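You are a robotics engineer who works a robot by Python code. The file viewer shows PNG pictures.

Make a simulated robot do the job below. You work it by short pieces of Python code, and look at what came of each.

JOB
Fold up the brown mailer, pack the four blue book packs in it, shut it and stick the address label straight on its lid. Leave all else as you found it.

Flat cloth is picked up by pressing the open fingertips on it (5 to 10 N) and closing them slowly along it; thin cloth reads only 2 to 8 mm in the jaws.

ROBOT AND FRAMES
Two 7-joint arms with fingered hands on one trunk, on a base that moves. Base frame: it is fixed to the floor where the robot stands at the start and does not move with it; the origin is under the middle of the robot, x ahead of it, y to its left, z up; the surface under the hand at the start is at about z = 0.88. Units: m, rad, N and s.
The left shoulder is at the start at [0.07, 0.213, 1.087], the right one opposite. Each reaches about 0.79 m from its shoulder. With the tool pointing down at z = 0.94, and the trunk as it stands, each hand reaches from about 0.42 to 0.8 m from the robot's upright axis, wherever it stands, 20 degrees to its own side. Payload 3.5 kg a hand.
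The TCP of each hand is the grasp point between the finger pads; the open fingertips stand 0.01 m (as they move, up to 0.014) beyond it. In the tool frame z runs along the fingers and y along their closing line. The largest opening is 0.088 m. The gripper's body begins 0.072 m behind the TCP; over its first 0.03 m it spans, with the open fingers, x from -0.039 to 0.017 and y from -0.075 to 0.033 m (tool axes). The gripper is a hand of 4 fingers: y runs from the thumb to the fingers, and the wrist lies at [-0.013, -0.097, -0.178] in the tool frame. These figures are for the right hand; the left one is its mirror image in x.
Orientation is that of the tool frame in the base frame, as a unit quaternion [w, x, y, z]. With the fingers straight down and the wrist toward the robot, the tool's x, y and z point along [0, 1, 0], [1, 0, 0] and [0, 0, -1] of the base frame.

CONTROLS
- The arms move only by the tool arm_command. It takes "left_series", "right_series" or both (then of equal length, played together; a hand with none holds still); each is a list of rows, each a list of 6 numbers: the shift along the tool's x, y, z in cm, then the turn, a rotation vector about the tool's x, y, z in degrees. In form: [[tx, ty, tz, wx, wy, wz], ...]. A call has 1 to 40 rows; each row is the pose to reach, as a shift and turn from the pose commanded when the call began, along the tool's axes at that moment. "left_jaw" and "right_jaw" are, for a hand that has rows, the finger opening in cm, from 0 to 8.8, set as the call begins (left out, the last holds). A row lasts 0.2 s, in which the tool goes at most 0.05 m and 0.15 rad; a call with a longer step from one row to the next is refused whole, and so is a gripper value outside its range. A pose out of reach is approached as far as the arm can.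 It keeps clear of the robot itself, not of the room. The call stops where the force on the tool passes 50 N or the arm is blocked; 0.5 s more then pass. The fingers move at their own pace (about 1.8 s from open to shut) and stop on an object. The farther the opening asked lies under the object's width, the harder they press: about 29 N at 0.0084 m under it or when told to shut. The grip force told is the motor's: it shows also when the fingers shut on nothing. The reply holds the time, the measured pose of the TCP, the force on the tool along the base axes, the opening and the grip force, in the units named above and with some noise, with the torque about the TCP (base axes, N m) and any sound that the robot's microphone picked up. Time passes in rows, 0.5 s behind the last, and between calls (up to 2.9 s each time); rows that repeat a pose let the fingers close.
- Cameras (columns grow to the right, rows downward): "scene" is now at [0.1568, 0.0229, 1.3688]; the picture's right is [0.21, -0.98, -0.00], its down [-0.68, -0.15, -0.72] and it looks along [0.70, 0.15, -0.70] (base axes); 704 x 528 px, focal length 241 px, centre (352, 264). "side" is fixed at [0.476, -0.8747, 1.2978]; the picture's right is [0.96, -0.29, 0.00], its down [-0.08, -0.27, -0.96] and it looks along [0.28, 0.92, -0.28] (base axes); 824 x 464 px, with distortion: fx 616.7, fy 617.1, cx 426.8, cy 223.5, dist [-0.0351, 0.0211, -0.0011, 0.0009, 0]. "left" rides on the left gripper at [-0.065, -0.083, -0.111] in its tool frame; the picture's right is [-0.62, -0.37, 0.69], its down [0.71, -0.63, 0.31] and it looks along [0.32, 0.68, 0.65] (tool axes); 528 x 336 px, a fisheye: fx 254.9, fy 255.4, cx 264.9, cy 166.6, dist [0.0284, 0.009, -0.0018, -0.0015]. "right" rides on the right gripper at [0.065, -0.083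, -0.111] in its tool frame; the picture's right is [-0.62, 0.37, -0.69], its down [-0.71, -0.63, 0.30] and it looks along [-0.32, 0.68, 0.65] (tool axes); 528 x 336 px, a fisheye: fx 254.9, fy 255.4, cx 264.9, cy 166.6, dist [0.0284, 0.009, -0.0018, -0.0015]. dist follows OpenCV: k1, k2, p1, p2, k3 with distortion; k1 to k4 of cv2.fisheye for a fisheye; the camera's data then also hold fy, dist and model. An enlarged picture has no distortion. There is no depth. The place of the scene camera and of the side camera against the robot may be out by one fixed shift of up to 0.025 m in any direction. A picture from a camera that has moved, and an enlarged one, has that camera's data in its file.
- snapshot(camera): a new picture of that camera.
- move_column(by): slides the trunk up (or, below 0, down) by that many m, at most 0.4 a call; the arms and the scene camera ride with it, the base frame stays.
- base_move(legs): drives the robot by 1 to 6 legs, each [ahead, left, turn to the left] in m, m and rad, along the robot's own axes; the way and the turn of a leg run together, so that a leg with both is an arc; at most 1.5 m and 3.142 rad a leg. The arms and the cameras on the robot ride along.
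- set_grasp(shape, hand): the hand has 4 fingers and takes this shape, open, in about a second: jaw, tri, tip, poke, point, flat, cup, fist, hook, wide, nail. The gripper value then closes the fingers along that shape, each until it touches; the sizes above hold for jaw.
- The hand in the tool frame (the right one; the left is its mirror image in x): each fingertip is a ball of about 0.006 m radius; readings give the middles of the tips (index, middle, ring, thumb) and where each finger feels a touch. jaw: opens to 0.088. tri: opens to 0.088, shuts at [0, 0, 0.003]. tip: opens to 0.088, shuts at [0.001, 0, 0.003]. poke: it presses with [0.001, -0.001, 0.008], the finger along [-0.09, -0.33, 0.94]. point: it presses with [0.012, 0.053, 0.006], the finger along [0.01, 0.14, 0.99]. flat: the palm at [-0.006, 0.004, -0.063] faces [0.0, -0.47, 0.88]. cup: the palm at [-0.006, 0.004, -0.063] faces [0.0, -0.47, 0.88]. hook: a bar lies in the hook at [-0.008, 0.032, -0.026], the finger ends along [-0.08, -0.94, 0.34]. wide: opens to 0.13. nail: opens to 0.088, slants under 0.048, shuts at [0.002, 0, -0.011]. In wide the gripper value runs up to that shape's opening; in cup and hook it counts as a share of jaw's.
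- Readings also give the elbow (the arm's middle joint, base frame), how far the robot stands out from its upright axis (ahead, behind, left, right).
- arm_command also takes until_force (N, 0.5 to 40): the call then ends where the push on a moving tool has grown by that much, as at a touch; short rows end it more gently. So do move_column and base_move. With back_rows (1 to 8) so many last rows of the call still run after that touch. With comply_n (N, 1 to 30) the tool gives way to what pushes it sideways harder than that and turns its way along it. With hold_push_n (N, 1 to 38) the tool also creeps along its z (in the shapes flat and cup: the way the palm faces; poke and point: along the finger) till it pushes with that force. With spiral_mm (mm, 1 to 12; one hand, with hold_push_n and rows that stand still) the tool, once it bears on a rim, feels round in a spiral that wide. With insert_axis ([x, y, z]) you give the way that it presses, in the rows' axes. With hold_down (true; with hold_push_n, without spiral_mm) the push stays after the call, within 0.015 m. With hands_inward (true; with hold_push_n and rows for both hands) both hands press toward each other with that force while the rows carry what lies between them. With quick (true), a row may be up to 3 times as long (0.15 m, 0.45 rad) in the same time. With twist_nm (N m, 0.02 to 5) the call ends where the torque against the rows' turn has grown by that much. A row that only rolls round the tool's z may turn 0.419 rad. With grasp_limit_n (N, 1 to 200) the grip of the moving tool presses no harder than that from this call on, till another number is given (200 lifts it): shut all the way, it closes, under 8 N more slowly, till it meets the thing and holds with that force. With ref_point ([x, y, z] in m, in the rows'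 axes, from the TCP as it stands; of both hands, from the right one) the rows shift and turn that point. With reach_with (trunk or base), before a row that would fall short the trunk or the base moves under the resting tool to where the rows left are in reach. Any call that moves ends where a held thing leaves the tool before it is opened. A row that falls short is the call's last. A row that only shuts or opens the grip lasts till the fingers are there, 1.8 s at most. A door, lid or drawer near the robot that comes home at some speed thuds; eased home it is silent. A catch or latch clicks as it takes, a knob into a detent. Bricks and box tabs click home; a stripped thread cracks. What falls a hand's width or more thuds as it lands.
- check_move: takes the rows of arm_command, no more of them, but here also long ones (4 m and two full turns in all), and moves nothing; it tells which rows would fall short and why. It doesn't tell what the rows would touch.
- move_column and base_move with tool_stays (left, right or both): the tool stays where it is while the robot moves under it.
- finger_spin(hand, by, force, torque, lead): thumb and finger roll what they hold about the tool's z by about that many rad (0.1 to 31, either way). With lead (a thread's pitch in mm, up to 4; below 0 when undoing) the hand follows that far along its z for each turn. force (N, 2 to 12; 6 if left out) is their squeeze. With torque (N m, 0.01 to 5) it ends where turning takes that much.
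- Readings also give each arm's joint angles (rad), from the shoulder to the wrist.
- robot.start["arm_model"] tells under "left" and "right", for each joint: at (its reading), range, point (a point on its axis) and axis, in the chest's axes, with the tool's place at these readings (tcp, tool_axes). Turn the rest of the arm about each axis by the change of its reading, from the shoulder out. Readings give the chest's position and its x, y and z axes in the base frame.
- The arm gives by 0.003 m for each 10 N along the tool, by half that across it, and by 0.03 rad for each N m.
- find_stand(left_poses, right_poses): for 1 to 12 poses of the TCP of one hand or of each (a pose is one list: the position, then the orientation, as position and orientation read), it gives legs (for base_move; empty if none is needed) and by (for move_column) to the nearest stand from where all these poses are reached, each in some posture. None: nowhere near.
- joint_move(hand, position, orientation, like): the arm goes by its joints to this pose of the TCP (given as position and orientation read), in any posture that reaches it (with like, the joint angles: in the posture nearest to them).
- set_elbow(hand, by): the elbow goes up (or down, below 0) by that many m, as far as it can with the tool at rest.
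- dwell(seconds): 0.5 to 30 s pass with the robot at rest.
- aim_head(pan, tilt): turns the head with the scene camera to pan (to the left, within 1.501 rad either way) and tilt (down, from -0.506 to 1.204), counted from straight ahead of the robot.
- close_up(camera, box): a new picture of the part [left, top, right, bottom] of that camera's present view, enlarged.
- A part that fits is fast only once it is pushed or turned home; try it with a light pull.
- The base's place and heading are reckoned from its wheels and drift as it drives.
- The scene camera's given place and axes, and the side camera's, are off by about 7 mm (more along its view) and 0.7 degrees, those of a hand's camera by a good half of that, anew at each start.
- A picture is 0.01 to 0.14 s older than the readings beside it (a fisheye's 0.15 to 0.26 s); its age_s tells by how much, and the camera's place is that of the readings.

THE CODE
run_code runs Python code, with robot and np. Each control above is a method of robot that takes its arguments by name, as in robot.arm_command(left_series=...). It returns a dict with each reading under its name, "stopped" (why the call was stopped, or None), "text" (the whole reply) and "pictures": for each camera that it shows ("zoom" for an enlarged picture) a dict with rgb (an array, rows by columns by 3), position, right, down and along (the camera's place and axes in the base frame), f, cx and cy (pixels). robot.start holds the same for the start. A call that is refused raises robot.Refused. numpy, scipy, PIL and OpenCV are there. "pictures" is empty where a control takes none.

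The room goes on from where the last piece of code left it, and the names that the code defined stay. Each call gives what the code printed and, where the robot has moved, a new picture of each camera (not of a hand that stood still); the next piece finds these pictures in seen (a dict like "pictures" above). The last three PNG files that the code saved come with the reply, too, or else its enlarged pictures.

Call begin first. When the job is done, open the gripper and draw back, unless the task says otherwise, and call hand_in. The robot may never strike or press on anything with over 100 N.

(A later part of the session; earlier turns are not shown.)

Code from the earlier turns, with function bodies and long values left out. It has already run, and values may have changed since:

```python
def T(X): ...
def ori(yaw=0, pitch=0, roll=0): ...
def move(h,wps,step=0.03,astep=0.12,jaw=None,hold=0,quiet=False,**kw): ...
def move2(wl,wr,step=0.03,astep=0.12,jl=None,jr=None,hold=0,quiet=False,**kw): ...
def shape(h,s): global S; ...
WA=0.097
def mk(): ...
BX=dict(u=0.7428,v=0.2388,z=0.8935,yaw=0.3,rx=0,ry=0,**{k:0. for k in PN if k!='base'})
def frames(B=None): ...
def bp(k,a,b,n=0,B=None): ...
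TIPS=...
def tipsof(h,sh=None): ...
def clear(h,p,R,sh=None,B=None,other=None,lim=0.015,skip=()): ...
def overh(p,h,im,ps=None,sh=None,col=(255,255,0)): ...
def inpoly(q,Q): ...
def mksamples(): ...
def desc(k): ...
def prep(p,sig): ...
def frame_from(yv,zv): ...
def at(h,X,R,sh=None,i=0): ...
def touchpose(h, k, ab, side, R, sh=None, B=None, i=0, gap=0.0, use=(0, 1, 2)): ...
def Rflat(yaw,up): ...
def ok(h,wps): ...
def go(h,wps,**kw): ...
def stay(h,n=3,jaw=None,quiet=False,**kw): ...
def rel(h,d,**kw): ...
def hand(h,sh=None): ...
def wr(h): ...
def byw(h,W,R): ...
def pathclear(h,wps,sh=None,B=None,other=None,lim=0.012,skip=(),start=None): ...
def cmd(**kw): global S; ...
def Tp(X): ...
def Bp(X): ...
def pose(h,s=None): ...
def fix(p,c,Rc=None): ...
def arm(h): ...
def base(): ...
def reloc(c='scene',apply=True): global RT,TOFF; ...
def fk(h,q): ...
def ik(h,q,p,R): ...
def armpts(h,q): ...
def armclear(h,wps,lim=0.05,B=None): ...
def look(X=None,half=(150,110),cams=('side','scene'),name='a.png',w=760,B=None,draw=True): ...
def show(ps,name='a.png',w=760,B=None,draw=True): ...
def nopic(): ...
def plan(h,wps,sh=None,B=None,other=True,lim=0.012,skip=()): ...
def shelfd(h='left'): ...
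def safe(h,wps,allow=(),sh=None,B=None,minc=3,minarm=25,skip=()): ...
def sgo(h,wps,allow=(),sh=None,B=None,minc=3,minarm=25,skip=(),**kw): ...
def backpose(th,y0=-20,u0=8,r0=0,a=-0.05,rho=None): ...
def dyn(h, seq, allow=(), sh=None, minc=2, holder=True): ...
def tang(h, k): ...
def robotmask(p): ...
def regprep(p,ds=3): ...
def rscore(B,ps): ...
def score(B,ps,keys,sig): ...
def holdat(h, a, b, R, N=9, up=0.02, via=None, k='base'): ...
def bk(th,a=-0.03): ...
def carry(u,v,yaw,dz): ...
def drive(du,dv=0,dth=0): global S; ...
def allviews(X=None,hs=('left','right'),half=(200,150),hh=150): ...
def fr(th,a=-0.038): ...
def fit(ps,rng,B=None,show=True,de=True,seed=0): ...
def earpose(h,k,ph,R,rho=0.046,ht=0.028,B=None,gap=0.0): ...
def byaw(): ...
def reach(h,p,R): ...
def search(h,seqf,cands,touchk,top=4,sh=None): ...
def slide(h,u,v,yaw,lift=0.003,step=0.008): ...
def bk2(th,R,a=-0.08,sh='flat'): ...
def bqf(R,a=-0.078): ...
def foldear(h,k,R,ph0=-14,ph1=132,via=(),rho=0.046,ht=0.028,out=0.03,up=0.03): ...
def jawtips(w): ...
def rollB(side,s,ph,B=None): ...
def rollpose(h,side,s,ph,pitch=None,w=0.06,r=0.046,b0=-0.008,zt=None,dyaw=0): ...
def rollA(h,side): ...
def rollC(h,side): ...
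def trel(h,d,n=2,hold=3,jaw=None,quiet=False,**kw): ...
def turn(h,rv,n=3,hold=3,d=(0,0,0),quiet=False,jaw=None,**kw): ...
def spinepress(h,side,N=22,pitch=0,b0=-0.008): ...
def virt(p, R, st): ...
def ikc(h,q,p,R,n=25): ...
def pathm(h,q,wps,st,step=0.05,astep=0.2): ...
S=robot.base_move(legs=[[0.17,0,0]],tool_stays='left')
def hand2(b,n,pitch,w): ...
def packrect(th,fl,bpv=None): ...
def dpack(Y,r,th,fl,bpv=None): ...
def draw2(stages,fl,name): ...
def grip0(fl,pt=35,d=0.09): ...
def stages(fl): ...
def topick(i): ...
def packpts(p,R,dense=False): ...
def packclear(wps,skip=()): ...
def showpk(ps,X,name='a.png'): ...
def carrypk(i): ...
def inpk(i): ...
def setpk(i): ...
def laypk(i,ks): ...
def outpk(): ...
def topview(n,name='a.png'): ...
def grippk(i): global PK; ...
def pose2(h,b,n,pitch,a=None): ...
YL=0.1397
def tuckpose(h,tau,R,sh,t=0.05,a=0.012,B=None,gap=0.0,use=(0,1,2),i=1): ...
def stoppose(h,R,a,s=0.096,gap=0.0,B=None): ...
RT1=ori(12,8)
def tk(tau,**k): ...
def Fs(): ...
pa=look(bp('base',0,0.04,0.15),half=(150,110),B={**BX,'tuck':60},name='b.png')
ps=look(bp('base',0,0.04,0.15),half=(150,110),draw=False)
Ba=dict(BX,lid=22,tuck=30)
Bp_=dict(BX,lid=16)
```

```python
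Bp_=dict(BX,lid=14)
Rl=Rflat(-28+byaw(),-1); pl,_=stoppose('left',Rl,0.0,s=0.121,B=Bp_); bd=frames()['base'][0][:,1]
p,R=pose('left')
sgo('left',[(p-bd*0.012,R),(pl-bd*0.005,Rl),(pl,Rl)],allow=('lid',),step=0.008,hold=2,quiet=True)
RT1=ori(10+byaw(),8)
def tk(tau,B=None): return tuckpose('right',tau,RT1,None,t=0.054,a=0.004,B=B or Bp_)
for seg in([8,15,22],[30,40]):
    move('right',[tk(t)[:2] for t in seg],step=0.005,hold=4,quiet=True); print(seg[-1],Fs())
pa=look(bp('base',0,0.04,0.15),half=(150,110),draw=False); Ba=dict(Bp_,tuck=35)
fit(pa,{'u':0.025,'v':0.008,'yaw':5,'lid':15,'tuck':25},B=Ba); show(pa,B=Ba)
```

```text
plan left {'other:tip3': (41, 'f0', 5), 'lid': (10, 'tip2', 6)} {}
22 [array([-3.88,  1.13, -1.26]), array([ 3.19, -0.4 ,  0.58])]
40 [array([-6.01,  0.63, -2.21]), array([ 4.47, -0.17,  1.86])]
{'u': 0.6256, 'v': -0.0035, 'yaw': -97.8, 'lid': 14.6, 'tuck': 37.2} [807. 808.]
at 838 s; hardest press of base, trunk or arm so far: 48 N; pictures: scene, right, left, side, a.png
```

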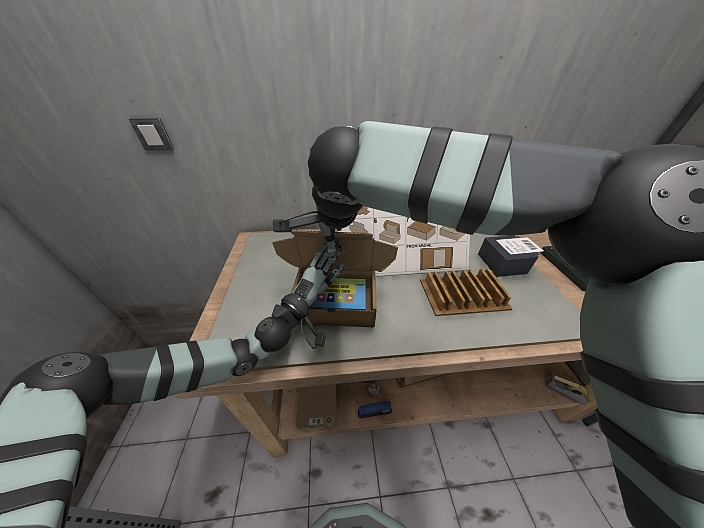

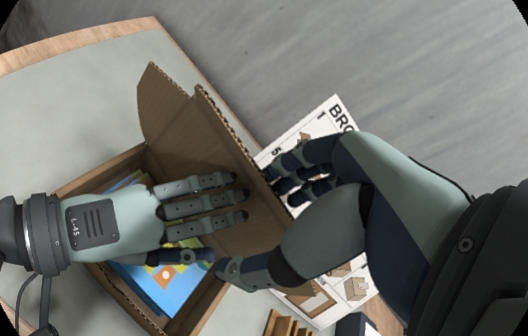

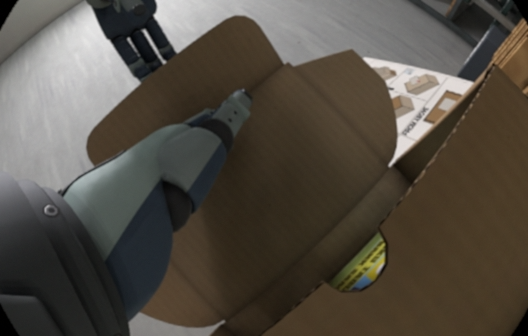

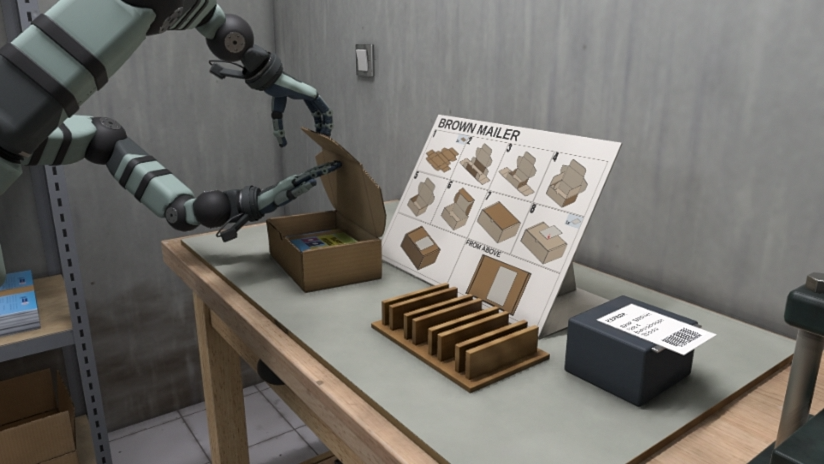

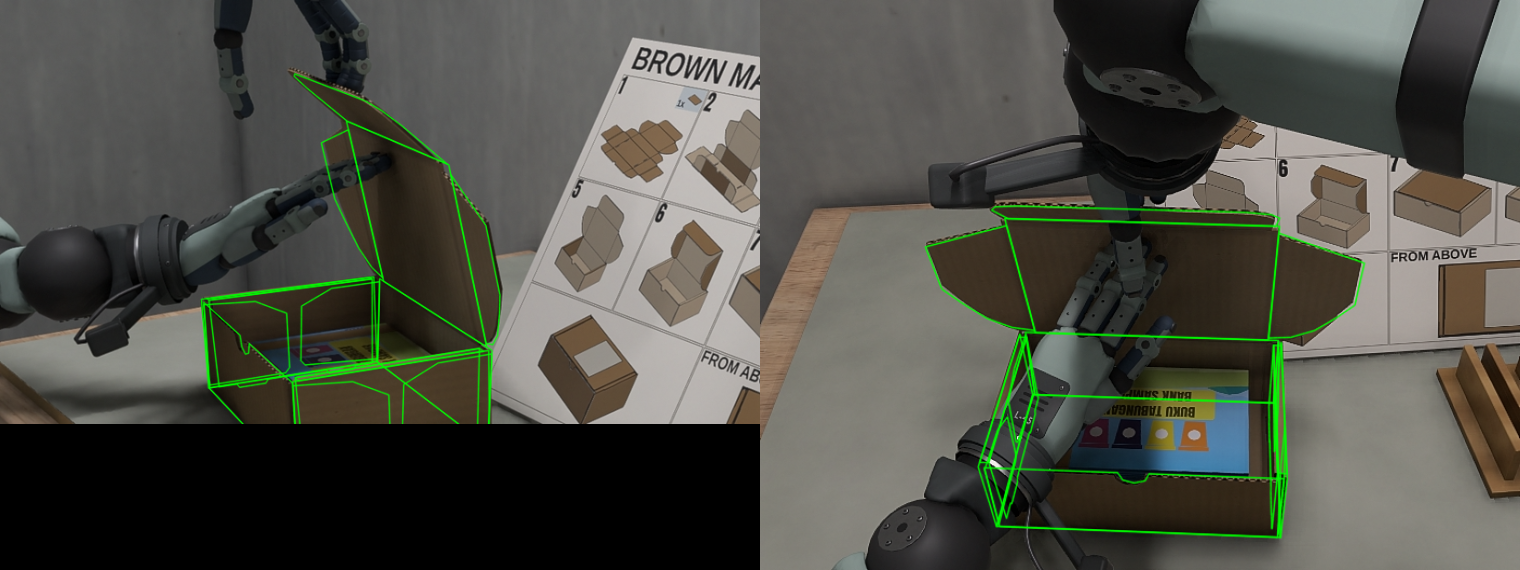

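```python
Bp_.update(u=Ba['u'],v=Ba['v'],yaw=Ba['yaw'],lid=Ba['lid']); BX.update(Bp_)
dyn('right',[tk(t) for t in range(40,101,10)],allow=('tuck',),minc=-4)
for seg in([50,60],[70,80]):
    move('right',[tk(t)[:2] for t in seg],step=0.005,hold=4,quiet=True); print(seg[-1],Fs())
pa=look(bp('base',0,0.04,0.15),half=(150,110),draw=False); Ba=dict(Bp_,tuck=75)
fit(pa,{'u':0.025,'v':0.008,'yaw':5,'lid':15,'tuck':25},B=Ba); show(pa,B=Ba); print(S['left_touch'])
```

```text
dyn {'other:f0': (-11, 'tip1', 6)} holder {'lid': (3, 'tip2', 0), 'tuck': (-9, 'f0', 5)} arm {}
Traceback (most recent call last):
  File "code135", line 2, in <module>
    dyn('right',[tk(t) for t in range(40,101,10)],allow=('tuck',),minc=-4)
    ~~~^^^^^^^^^^^^^^^^^^^^^^^^^^^^^^^^^^^^^^^^^^^^^^^^^^^^^^^^^^^^^^^^^^^
  File "code35", line 15, in dyn
    if not g or any(v[0]<minc for v in best.values()) or any(v<25 for v in ac.values()): raise RuntimeError('unsafe')
                                                                                         ^^^^^^^^^^^^^^^^^^^^^^^^^^^^
RuntimeError: unsafe
at 838 s; hardest press of base, trunk or arm so far: 48 N; pictures: scene, side
```

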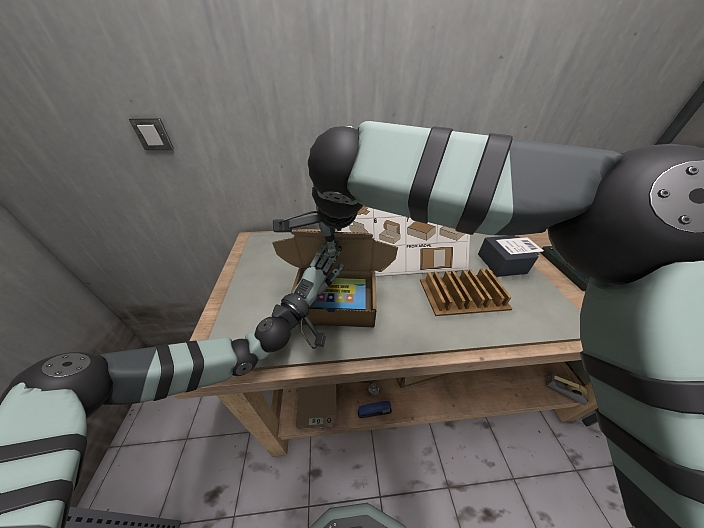

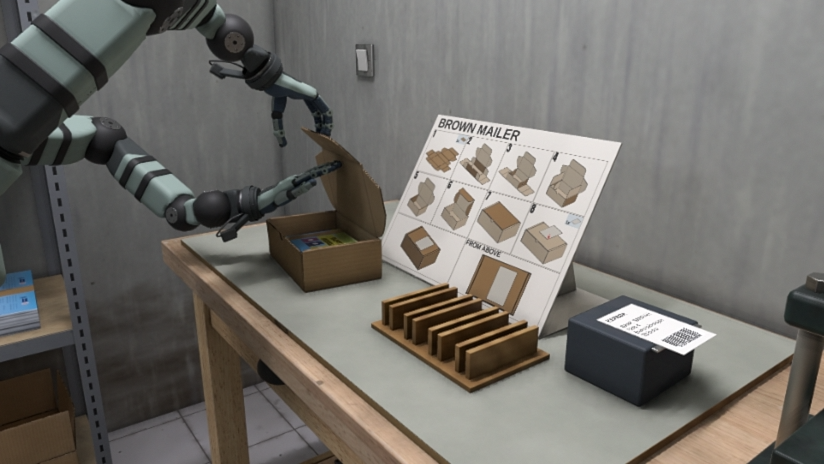

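```python
for seg in([50,60],[70,78]):
    move('right',[tk(t)[:2] for t in seg],step=0.005,hold=4,quiet=True); print(seg[-1],Fs())
pa=look(bp('base',0,0.04,0.15),half=(150,110),draw=False); Ba=dict(Bp_,tuck=75)
fit(pa,{'u':0.025,'v':0.008,'yaw':5,'lid':15,'tuck':25},B=Ba); show(pa,B=Ba); print(S['left_touch'])
```

```text
60 [array([-4.72, -0.01, -1.57]), array([ 3.13, -0.28,  3.2 ])]
78 [array([-2.13,  0.85,  0.55]), array([0.28, 0.39, 3.75])]
{'u': 0.6265, 'v': -0.0033, 'yaw': -97.9, 'lid': 13.8, 'tuck': 81.1} [753. 757.]
[None, None, [0.031, 0.0881, -0.0184], None]
at 842 s; hardest press of base, trunk or arm so far: 48 N; pictures: scene, right, side, a.png
```

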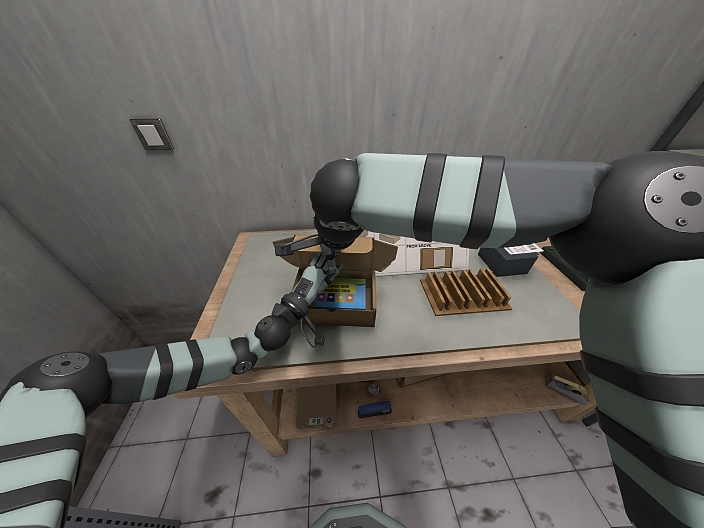

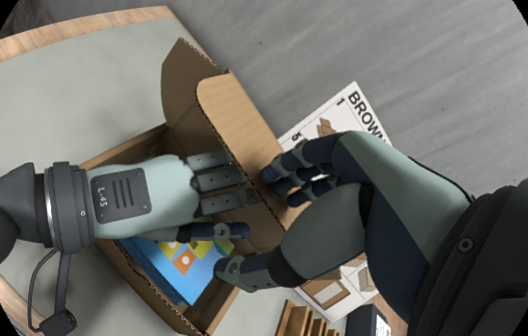

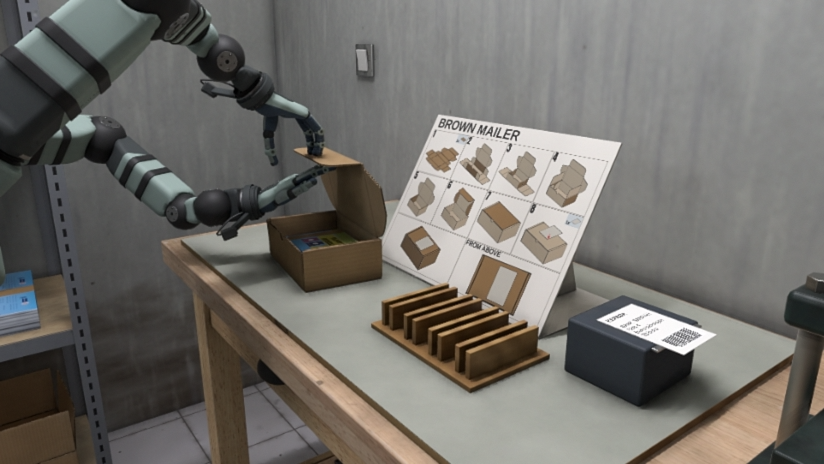

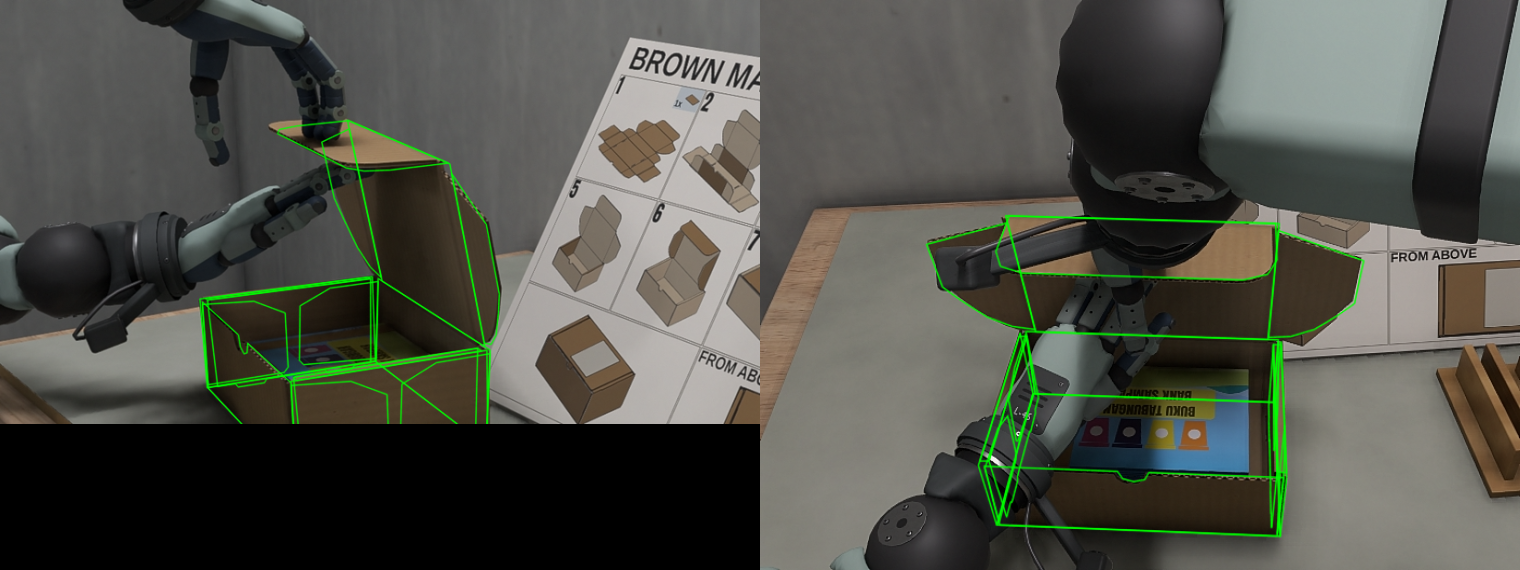

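```python
for seg in([85,92],[86,80],[70],[60],[50],[40],[30]):
    move('right',[tk(t)[:2] for t in seg],step=0.005,hold=5,quiet=True); print(seg[-1],tang('right','tuck'),Fs())
ps=look(bp('base',0,0.04,0.15),half=(150,110),draw=False); BX['tuck']=50
fit(ps,{'u':0.01,'v':0.008,'yaw':4,'lid':15,'tuck':25}); show(ps)
```

```text
92 [91.8] [array([-1.63,  0.04, -0.71]), array([0.67, 0.31, 3.21])]
80 [81.9] [array([-0.16, -0.16, -0.22]), array([-0.65, -0.51,  1.89])]
70 [70.8] [array([ 0.06, -0.25,  0.01]), array([-0.16,  0.42,  0.81])]
60 [56.7] [array([ 0.11, -0.01, -0.15]), array([-0.32,  0.53,  0.59])]
50 None [array([-0.07, -0.11, -0.15]), array([-0.1 , -0.18,  0.18])]
40 None [array([0.05, 0.01, 0.07]), array([-0.2 ,  0.16,  0.13])]
30 None [array([-0.12, -0.01,  0.06]), array([-0.12,  0.2 , -0.27])]
{'u': 0.6265, 'v': -0.0033, 'yaw': -98.0, 'lid': 7.5, 'tuck': 65.8} [860. 901.]
at 855 s; hardest press of base, trunk or arm so far: 48 N; pictures: scene, right, side, a.png
```

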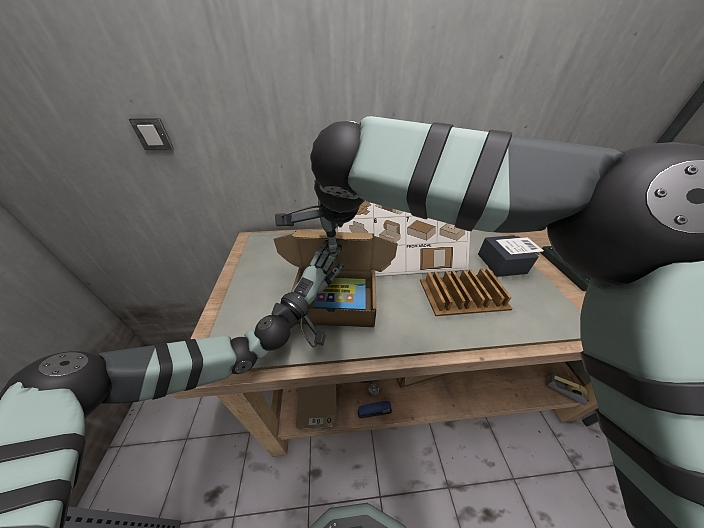

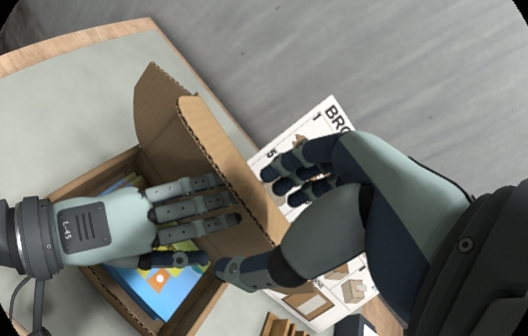

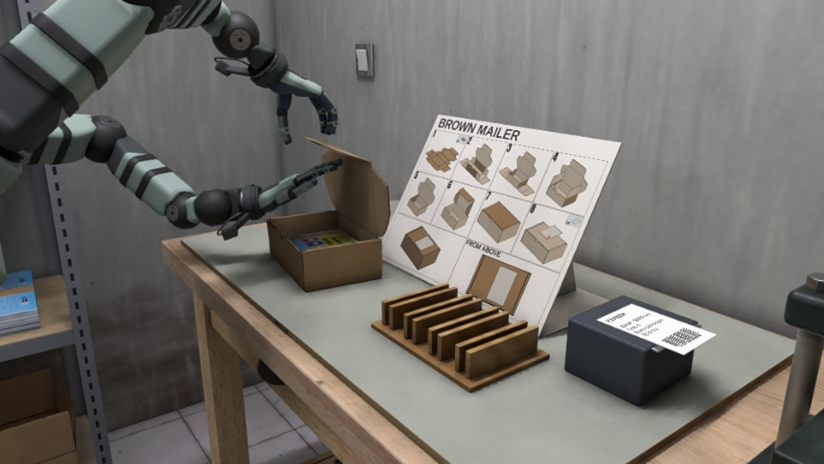

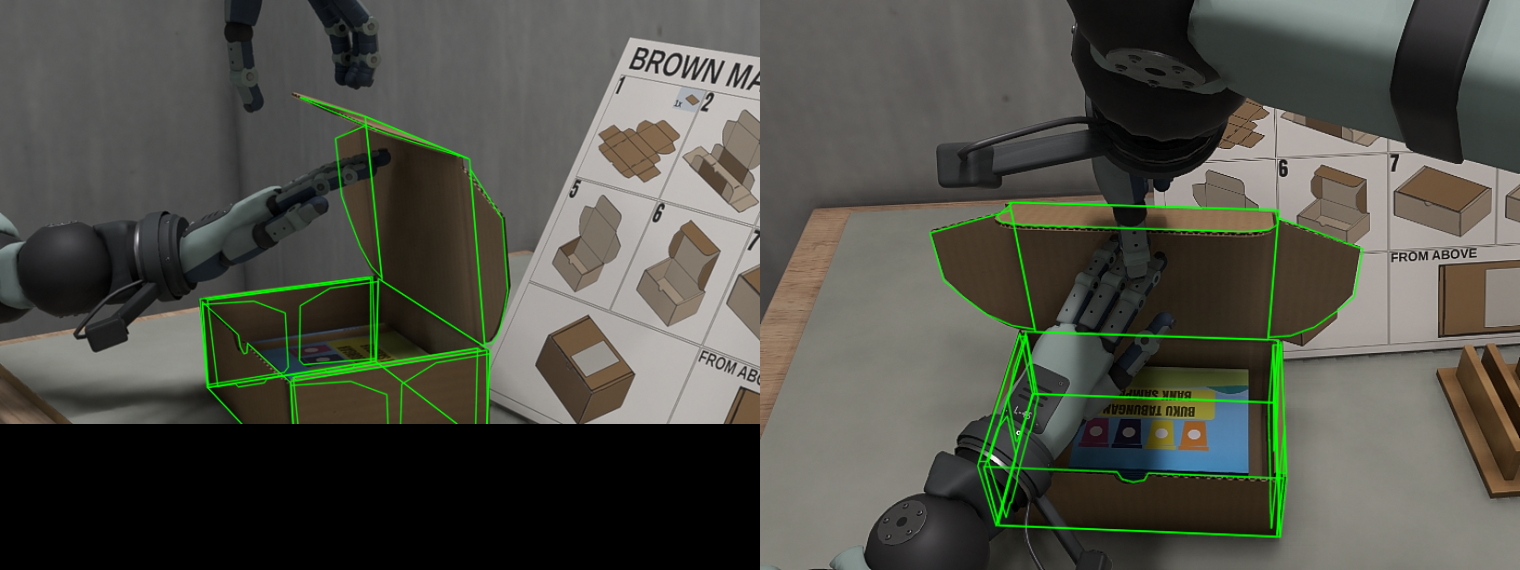

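```python
FL=np.array([[0.0101,0.0812,-0.0214],[-0.009,0.0894,-0.0156],[-0.0286,0.0816,-0.0204],[0.0339,0.047,-0.0388]]); TIPS['flat2']=FL.tolist()
FD=np.array([0,0.883,0.469]); ND=np.array([0,-0.469,0.883])
def Rclap(h,gam,dl,B=None):
    Rb_=frames(B)['base'][0]; sg=1 if h=='right' else -1; inw=-sg*Rb_[:,0]; b=Rb_[:,1]; g,d=np.radians([gam,dl])
    f=(np.cos(g)*b+np.sin(g)*inw)*np.cos(d)-np.sin(d)*np.array([0,0,1]); n=-np.sin(g)*b+np.cos(g)*inw
    y=0.883*f-0.469*n; z=0.469*f+0.883*n; return np.c_[np.cross(y,z),y,z]
def wingpose(h,ph,gam=25,dl=15,B=None,s=0.084,back=0.02,gap=0.0,r=None,sh='flat2'):
    k='wP' if h=='right' else 'wN'; sg=1 if h=='right' else -1; B={**(B or BX),'wP':ph,'wN':ph}; R=Rclap(h,gam,dl,B)
    if r is None:
        Pc=tipsof(h,sh)[1]-FD*back+ND*(0.0068+gap); X=bp(k,sg*(WA+0.063),YL+s,-0.0015,B); return X-R@Pc,R,B
    return touchpose(h,k,(sg*(WA+r),YL+s),-1,R,sh,B,i=1,use=(0,1,2),gap=gap),R,B
for h in('left','right'):
  for gam,dl in [(20,0),(20,15),(30,15),(25,30),(35,30)]:
    seq=[wingpose(h,5,gam,dl),wingpose(h,55,gam,dl),wingpose(h,95,gam,dl,r=0.035,s=0.095),wingpose(h,95,gam,dl,r=0.035,s=0.095,B=dict(BX,lid=52))]
    print(h,gam,dl,[round(float(ikc(h,S[h+'_joint angles'],p,R,n=15)[0]),2) for p,R,B in seq],[[x for x in clear(h,p,R,'flat2',B,lim=0.012) if x[1][0]!='w'][:2] for p,R,B in seq])
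nopic()
```

```text
left 20 0 [1.12, 0.84, 0.75, 0.62] [[], [], [], [(7, 'pN', 'f2'), (7, 'pN', 'tip2')]]
left 20 15 [1.08, 0.81, 0.73, 0.54] [[], [], [], [(10, 'pN', 'tip2'), (12, 'iN', 'tip2')]]
left 30 15 [1.18, 0.98, 0.89, -12.12] [[], [], [], [(10, 'pN', 'tip2'), (12, 'sN', 'tip2')]]
left 25 30 [0.99, -12.62, -12.46, -12.49] [[], [], [(11, 'tuck', 'tip3')], [(11, 'lid', 'tip0'), (12, 'tuck', 'tip3')]]
left 35 30 [-14.69, -12.59, -12.43, -12.47] [[], [], [], [(11, 'lid', 'tip0')]]
right 20 0 [-4.76, -7.31, -7.84, -7.57] [[], [], [], [(7, 'pP', 'tip2'), (8, 'pP', 'f2')]]
right 20 15 [0.63, -8.45, 0.42, -8.55] [[], [], [], [(10, 'pP', 'tip2'), (12, 'sP', 'tip2')]]
right 30 15 [0.75, 0.08, 0.51, -8.36] [[], [], [], [(10, 'pP', 'tip2'), (12, 'sP', 'tip2')]]
right 25 30 [0.78, 0.57, 0.57, 0.34] [[], [], [(11, 'tuck', 'tip3')], [(11, 'lid', 'tip0'), (12, 'tuck', 'tip3')]]
right 35 30 [0.92, 0.68, 0.68, 0.44] [[], [], [], [(11, 'lid', 'tip0')]]
at 855 s; hardest press of base, trunk or arm so far: 48 N; pictures: n.png
```

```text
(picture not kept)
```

```python
ad=frames()['base'][0][:,0]; bd=frames()['base'][0][:,1]
p,R=pose('right'); sgo('right',[(p+[0,0,0.03],R),((0.56,-0.22,1.19),ori(15,15)),((0.52,-0.28,1.12),ori(20,25))],quiet=True)
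p,R=pose('left'); sgo('left',[(p-bd*0.03-[0,0,0.004],R),(p-bd*0.10+[0,0.03,0.0],R),(p-bd*0.14+[0,0.16,0.04],R)],allow=('tuck','lid'),quiet=True); print(shelfd())
shape('right','flat')
GAM,DL=25,10
for h,sg in(('left',-1),('right',1)):
    p,R,_=wingpose(h,4,GAM,DL)
    sgo(h,[(p+ad*sg*0.04-bd*0.07+[0,0,0.02],R),(p+ad*sg*0.02,R)],hold=2); arm(h); print(tipsof(h))
print(shelfd())
ps=look(bp('base',0,0.04,0.13),half=(170,125),draw=False); fit(ps,{'u':0.004,'v':0.004,'yaw':2,'lid':5,'wP':6,'wN':6}); show(ps)
```

```text
0.124
t=867.0 stopped=None
L p=[0.647  0.1531 1.063 ] y=[ 0.98 -0.08 -0.16] z=[-0.1  -0.99 -0.08] F=[-1.1  0.7 -0.2] w=0.0000 g=0.2 mF=[0.25 0.06 0.16]
   hardest press of base, trunk or arm so far: 48 N | stops so far: 3
left elbow [0.292 0.414 1.157] q [1.688, 0.86, 1.086, 1.269, -0.302, -0.618, 0.197]
[[-0.0101  0.0812 -0.0214]
 [ 0.0084  0.0889 -0.016 ]
 [ 0.0276  0.0824 -0.0197]
 [-0.0339  0.047  -0.0388]]
t=871.3 stopped=None
R p=[ 0.6025 -0.1555  1.0642] y=[ 0.97 -0.19 -0.15] z=[ 0.18  0.98 -0.08] F=[-0.3  0.4  0.3] w=0.0002 g=0.2 mF=[ 0.2   0.15 -0.24]
   hardest press of base, trunk or arm so far: 48 N | stops so far: 3
right elbow [ 0.241 -0.47   1.176] q [1.895, 1.08, 0.908, 1.838, -0.246, -0.024, 0.112]
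[[ 0.0098  0.0807 -0.0197]
 [-0.0096  0.0872 -0.0126]
 [-0.0273  0.0815 -0.0201]
 [ 0.0342  0.0482 -0.0402]]
0.203
{'u': 0.6272, 'v': -0.0029, 'yaw': -98.4, 'lid': 7.7, 'wP': 4.9, 'wN': 5.3} [885. 889.]
at 871 s; hardest press of base, trunk or arm so far: 48 N; pictures: scene, right, left, side, a.png
```

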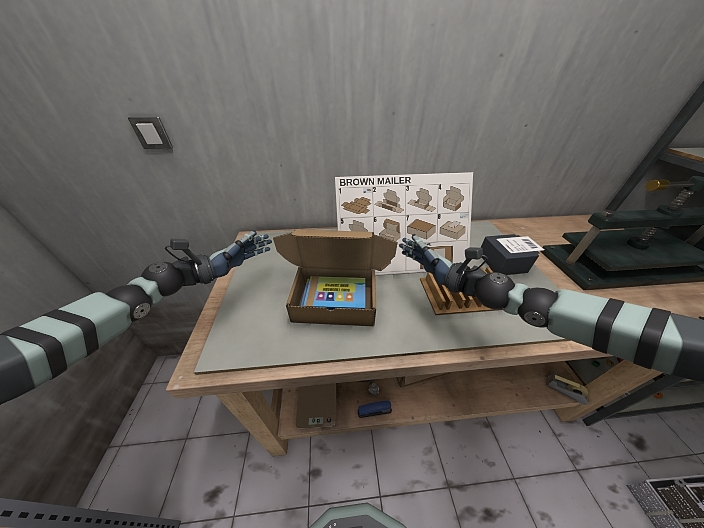

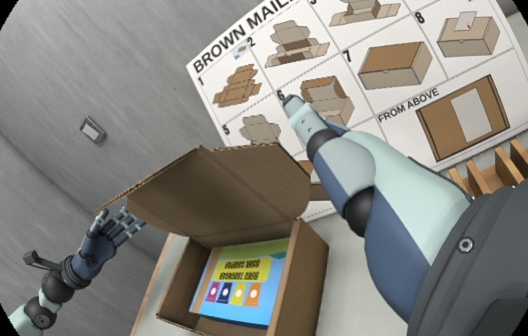

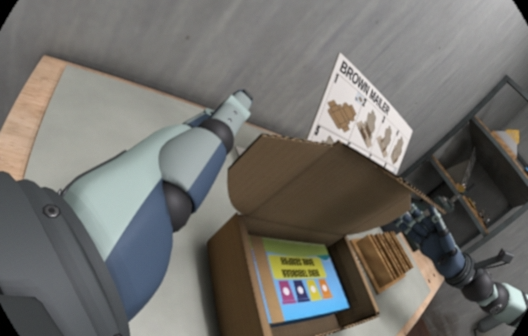

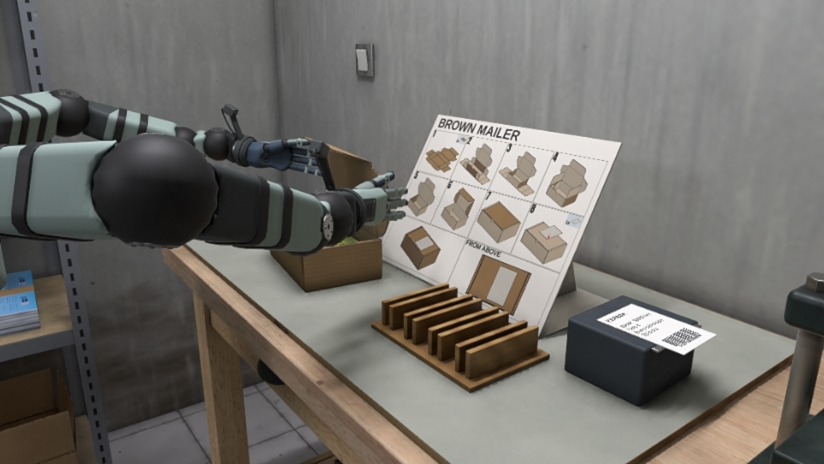

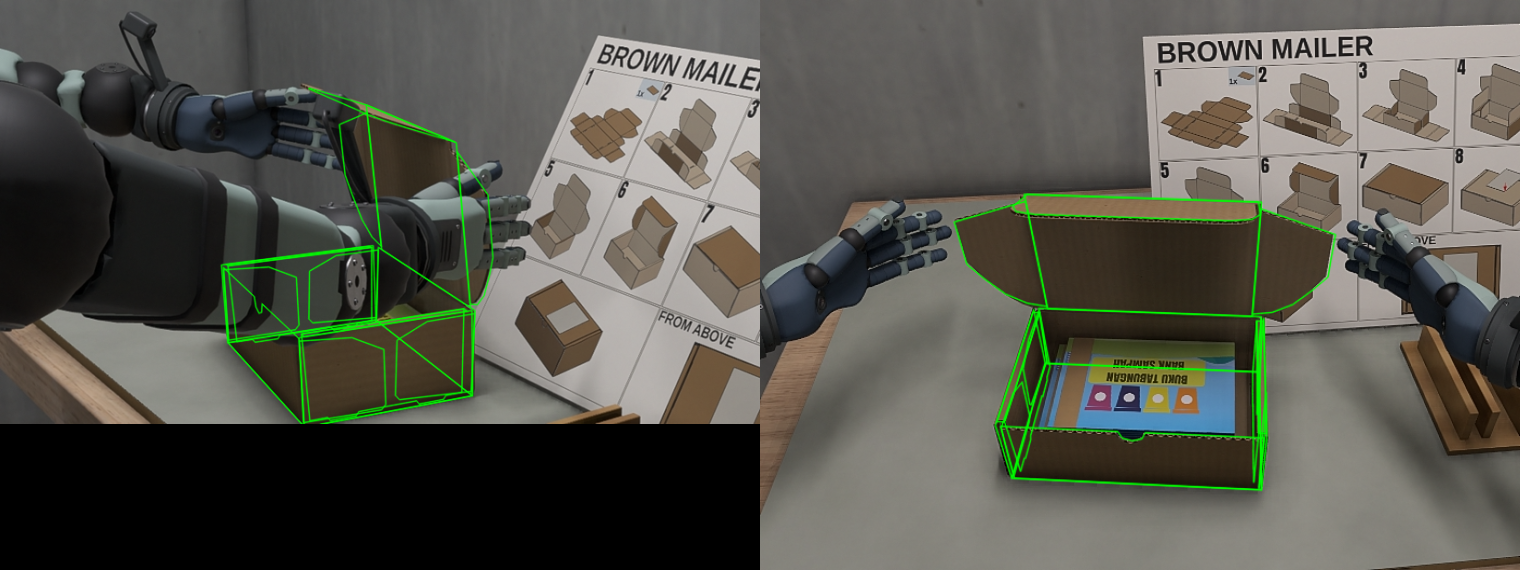

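```python
def clap(specs,hold=3,step=0.004,**kw):
    wl=[wingpose('left',gam=GAM,dl=DL,**s)[:2] for s in specs]; wr_=[wingpose('right',gam=GAM,dl=DL,**s)[:2] for s in specs]
    move2(wl,wr_,step=step,astep=0.05,hold=hold,quiet=True,**kw); print(specs[-1].get('ph'),Fs(),[[i for i,t in enumerate(S.get(h+'_touch') or []) if t] for h in('left','right')])
clap([dict(ph=5,gap=0.004)]); clap([dict(ph=6),dict(ph=14)]); clap([dict(ph=24)]); clap([dict(ph=35)])
ps=look(bp('base',0,0.04,0.13),half=(170,125),draw=False); Ba=dict(BX,wP=33,wN=33); fit(ps,{'u':0.012,'v':0.012,'yaw':6,'lid':12,'wP':25,'wN':25},B=Ba); show(ps,B=Ba)
```

```text
5 [array([ 0.3 ,  0.34, -0.08]), array([-0.13,  0.11,  0.08])] [[], []]
14 [array([0.68, 0.26, 0.06]), array([ 0.34, -0.31, -0.21])] [[2], [1]]
24 [array([1.01, 1.89, 0.11]), array([ 0.31, -1.26,  0.22])] [[2], [2]]
35 [array([0.81, 2.11, 0.44]), array([ 0.53, -1.68, -0.12])] [[2], [0, 2]]
{'u': 0.6177, 'v': -0.0007, 'yaw': -97.6, 'lid': 15.0, 'wP': 21.9, 'wN': 14.5} [910. 946.]
at 879 s; hardest press of base, trunk or arm so far: 48 N; pictures: scene, right, left, side, a.png
```

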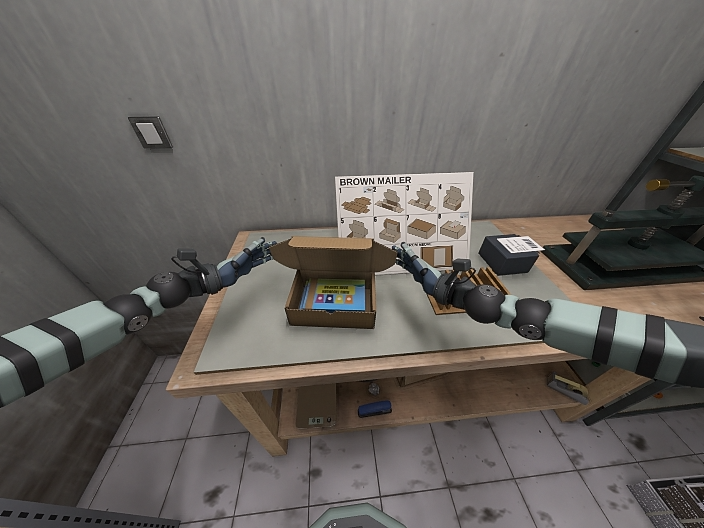

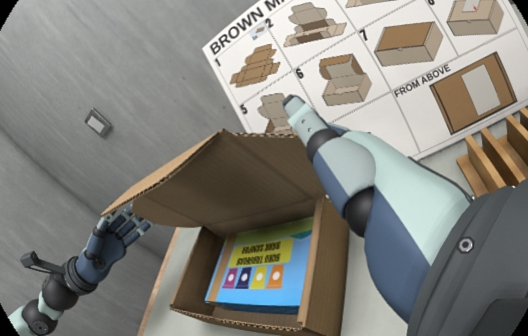

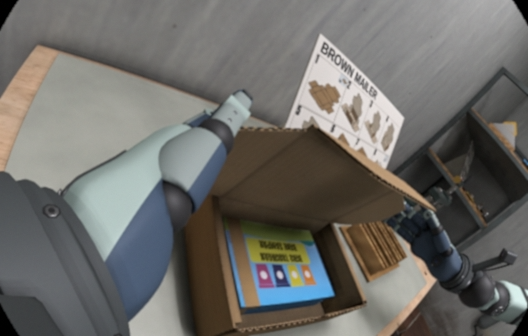

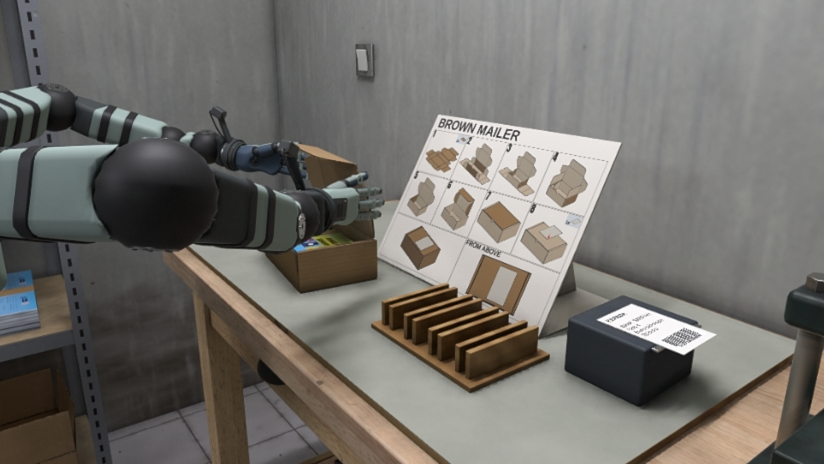

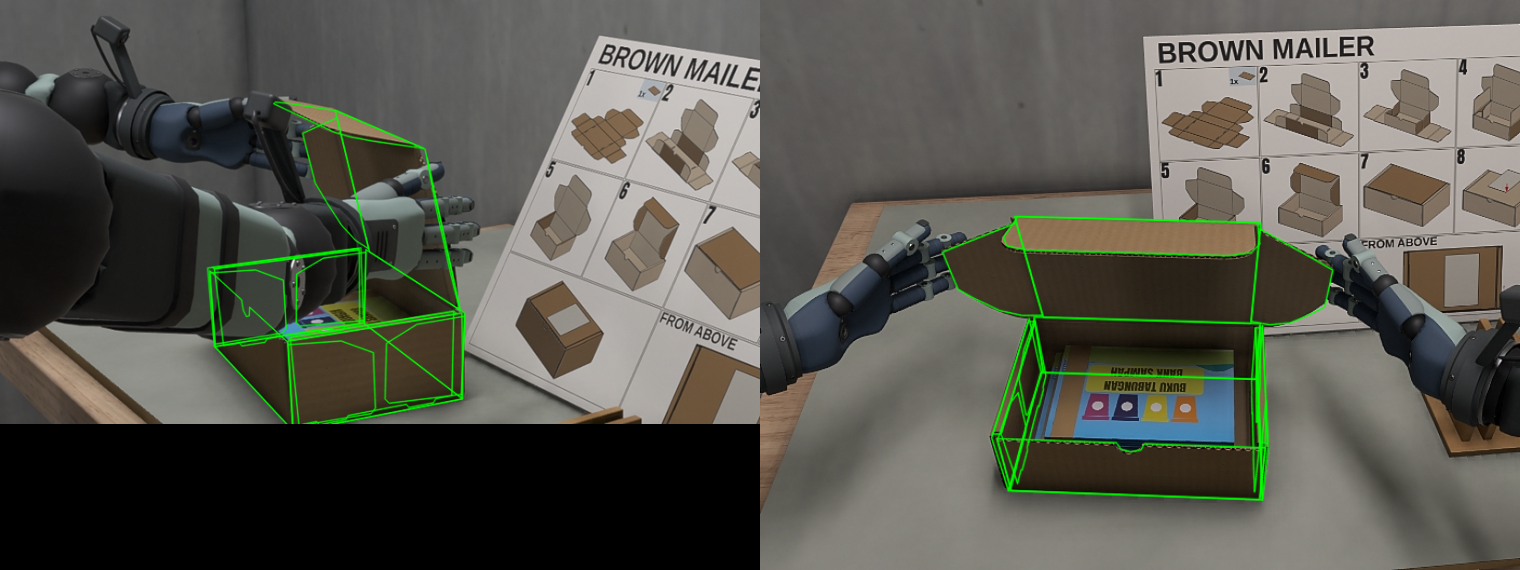

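```python
for h,k,sg in(('left','wN',-1),('right','wP',1)):
    p,R=pose(h); print(h,tipsof(h).round(4).tolist(),S[h+'_touch'])
    for s in(0.062,0.084,0.105):
        X=R.T@(bp(k,sg*0.16,YL+s,0,Ba)-p); d=X-np.array(FL[1])*[-sg*-1,1,1]; print('  ',s,'x %.4f f %.4f n %.4f'%(X[0],d@FD,d@ND))
    for t in S[h+'_touch']:
        if t: d=np.array(t)-FL[1]; print('  touch x %.4f f %.4f n %.4f'%(t[0],d@FD,d@ND), 'wing coords',(frames(Ba)[k][0].T@(p+R@np.array(t)-frames(Ba)[k][1])-[sg*WA,YL,0]).round(4))
    print('  target err',(pose(h)[0]-wingpose(h,35,GAM,DL)[0]).round(4))
nopic()
```

```text
left [[-0.0101, 0.0812, -0.0214], [0.0084, 0.0889, -0.016], [0.0266, 0.0849, -0.0223], [-0.0339, 0.047, -0.0388]] [None, None, [0.028, 0.0747, -0.0258], None]
   0.062 x 0.0322 f -0.0188 n 0.0009
   0.084 x 0.0117 f -0.0265 n 0.0027
   0.105 x -0.0079 f -0.0339 n 0.0045
  touch x 0.0280 f -0.0178 n -0.0021 wing coords [-0.064   0.0653 -0.004 ]
  target err [ 0.0019  0.0029 -0.0005]
right [[0.0098, 0.0807, -0.0197], [-0.0097, 0.09, -0.017], [-0.0274, 0.0828, -0.0209], [0.0342, 0.0482, -0.0402]] [[0.009, 0.0598, -0.0275], None, [-0.0282, 0.0743, -0.0251], None]
   0.062 x -0.0342 f -0.0186 n 0.0018
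   0.084 x -0.0137 f -0.0263 n 0.0035
   0.105 x 0.0059 f -0.0336 n 0.0052
  touch x 0.0090 f -0.0317 n 0.0034 wing coords [ 0.0624  0.1071 -0.0034]
  touch x -0.0282 f -0.0178 n -0.0013 wing coords [ 0.0634  0.0671 -0.0045]
  target err [-0.0012  0.0016 -0.0002]
at 879 s; hardest press of base, trunk or arm so far: 48 N; pictures: n.png
```

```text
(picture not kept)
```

```python
BX.update(u=Ba['u'],v=Ba['v'],yaw=Ba['yaw'],lid=11)
kw=dict(gap=-0.0065,back=0.026)
for h in('left','right'): print([(wingpose(h,ph,GAM,DL,**kw)[0]-pose(h)[0]).round(4) for ph in(28,38,50)])
clap([dict(ph=28,**kw),dict(ph=38,**kw)],step=0.002); clap([dict(ph=50,**kw)],step=0.003)
ps=look(bp('base',0,0.04,0.13),half=(170,125),draw=False); Ba=dict(BX,wP=48,wN=48); fit(ps,{'u':0.012,'v':0.015,'yaw':6,'lid':12,'wP':30,'wN':30},B=Ba); show(ps,B=Ba)
```

```text
[array([-0.0092, -0.0059, -0.0022]), array([-0.0191, -0.0104, -0.0034]), array([-0.0298, -0.018 , -0.0047])]
[array([-0.0014,  0.0038, -0.0025]), array([-0.0099,  0.0108, -0.0037]), array([-0.0182,  0.0209, -0.005 ])]
38 [array([ 0.8 ,  1.86, -0.17]), array([ 0.19, -2.56,  0.03])] [[2], [2]]
50 [array([1.17, 1.09, 0.33]), array([ 0.43, -1.74, -0.3 ])] [[2], [2]]
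{'u': 0.6132, 'v': 0.0004, 'yaw': -97.7, 'lid': 13.9, 'wP': 45.3, 'wN': 48.2} [975. 975.]
at 885 s; hardest press of base, trunk or arm so far: 48 N; pictures: scene, right, left, side, a.png
```

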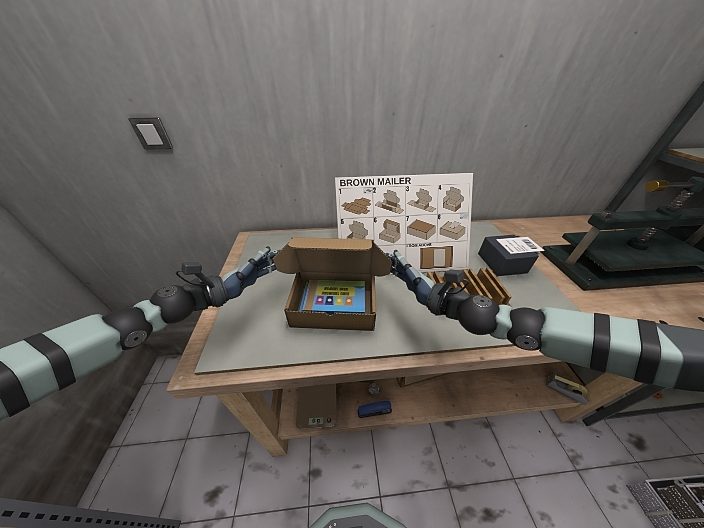

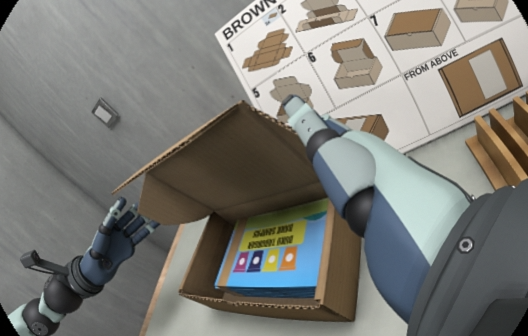

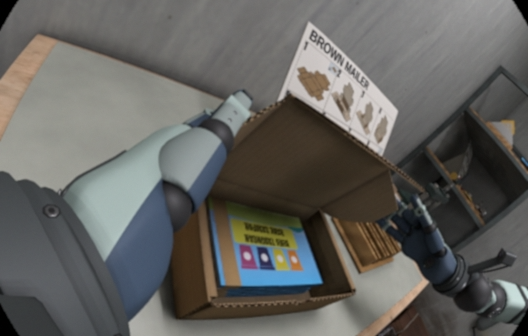

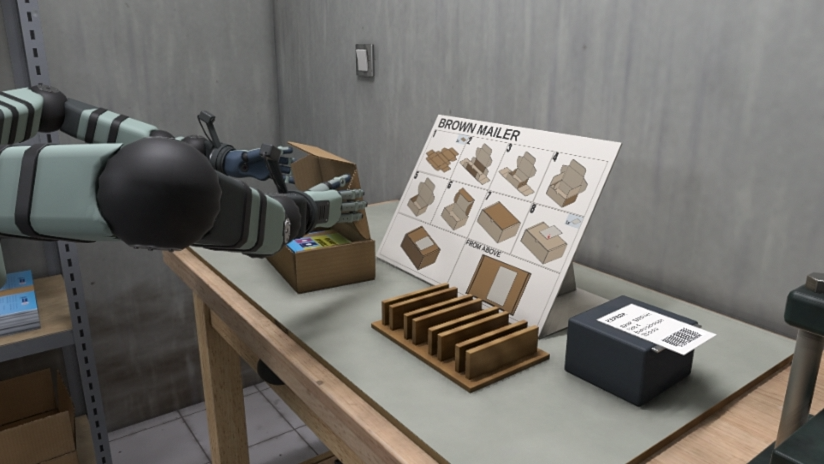

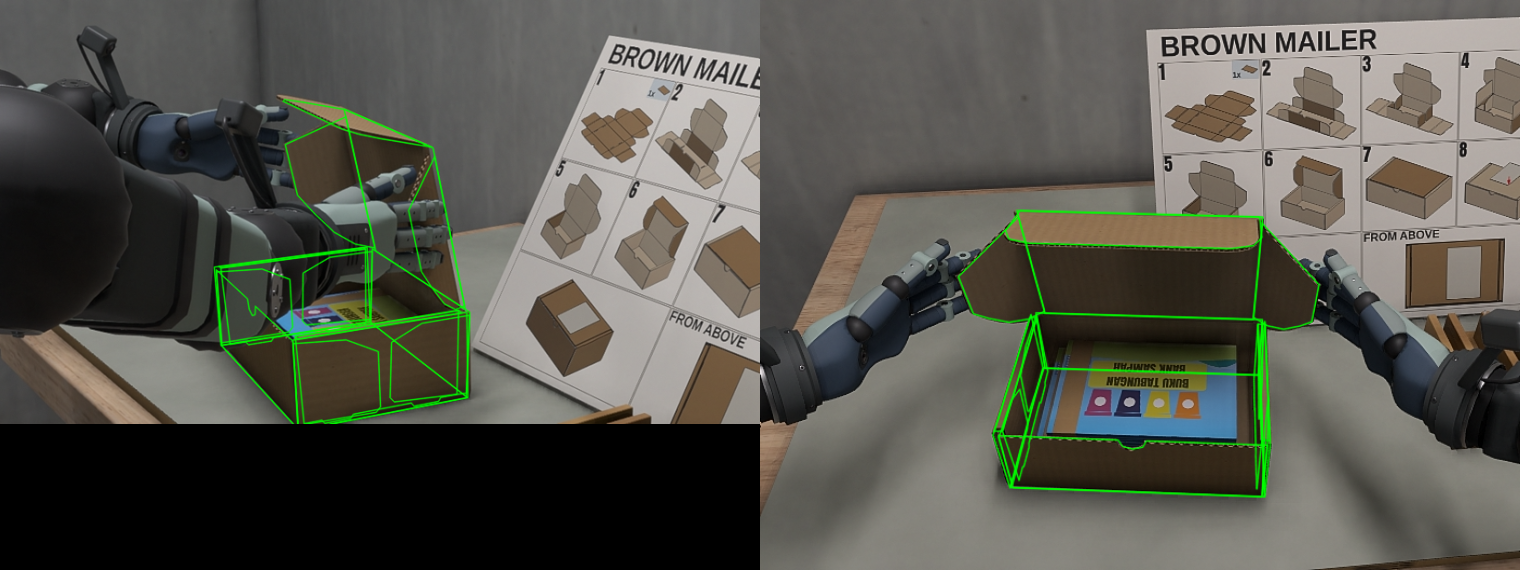

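```python
BX.update(u=Ba['u'],v=Ba['v'],yaw=Ba['yaw'],lid=8)
kt=dict(r=0.034,s=0.088,gap=-0.001)
for h in('left','right'): print([(x[0]-pose(h)[0]).round(4) for x in(wingpose(h,60,GAM,DL,**kw),wingpose(h,66,GAM,DL,**kt),wingpose(h,80,GAM,DL,**kt),wingpose(h,95,GAM,DL,**kt))])
clap([dict(ph=60,**kw),dict(ph=70,**kt)],step=0.003); clap([dict(ph=80,**kt),dict(ph=90,**kt)],step=0.003)
ps=look(bp('base',0,0.04,0.11),half=(130,95),draw=False); Ba=dict(BX,wP=85,wN=85); fit(ps,{'u':0.012,'v':0.01,'yaw':5,'lid':12,'wP':20,'wN':20},B=Ba); show(ps,B=Ba)
```

```text
[array([-0.0079, -0.0069,  0.0026]), array([-0.0064, -0.0094,  0.0131]), array([-0.0114, -0.0162,  0.0127]), array([-0.0147, -0.0247,  0.0126])]
[array([-0.0043,  0.0115,  0.0022]), array([-0.0022,  0.0135,  0.0127]), array([-0.0052,  0.0214,  0.0123]), array([-0.0061,  0.0304,  0.0122])]
70 [array([ 0.94,  1.82, -0.18]), array([ 0.28, -1.5 , -0.39])] [[2], [2]]
90 [array([ 0.57,  3.7 , -0.44]), array([ 0.04, -4.68,  0.63])] [[0, 1], [2]]
{'u': 0.6012, 'v': 0.0021, 'yaw': -97.8, 'lid': 14.9, 'wP': 93.7, 'wN': 79.6} [619. 603.]
at 890 s; hardest press of base, trunk or arm so far: 48 N; pictures: scene, right, left, side, a.png
```

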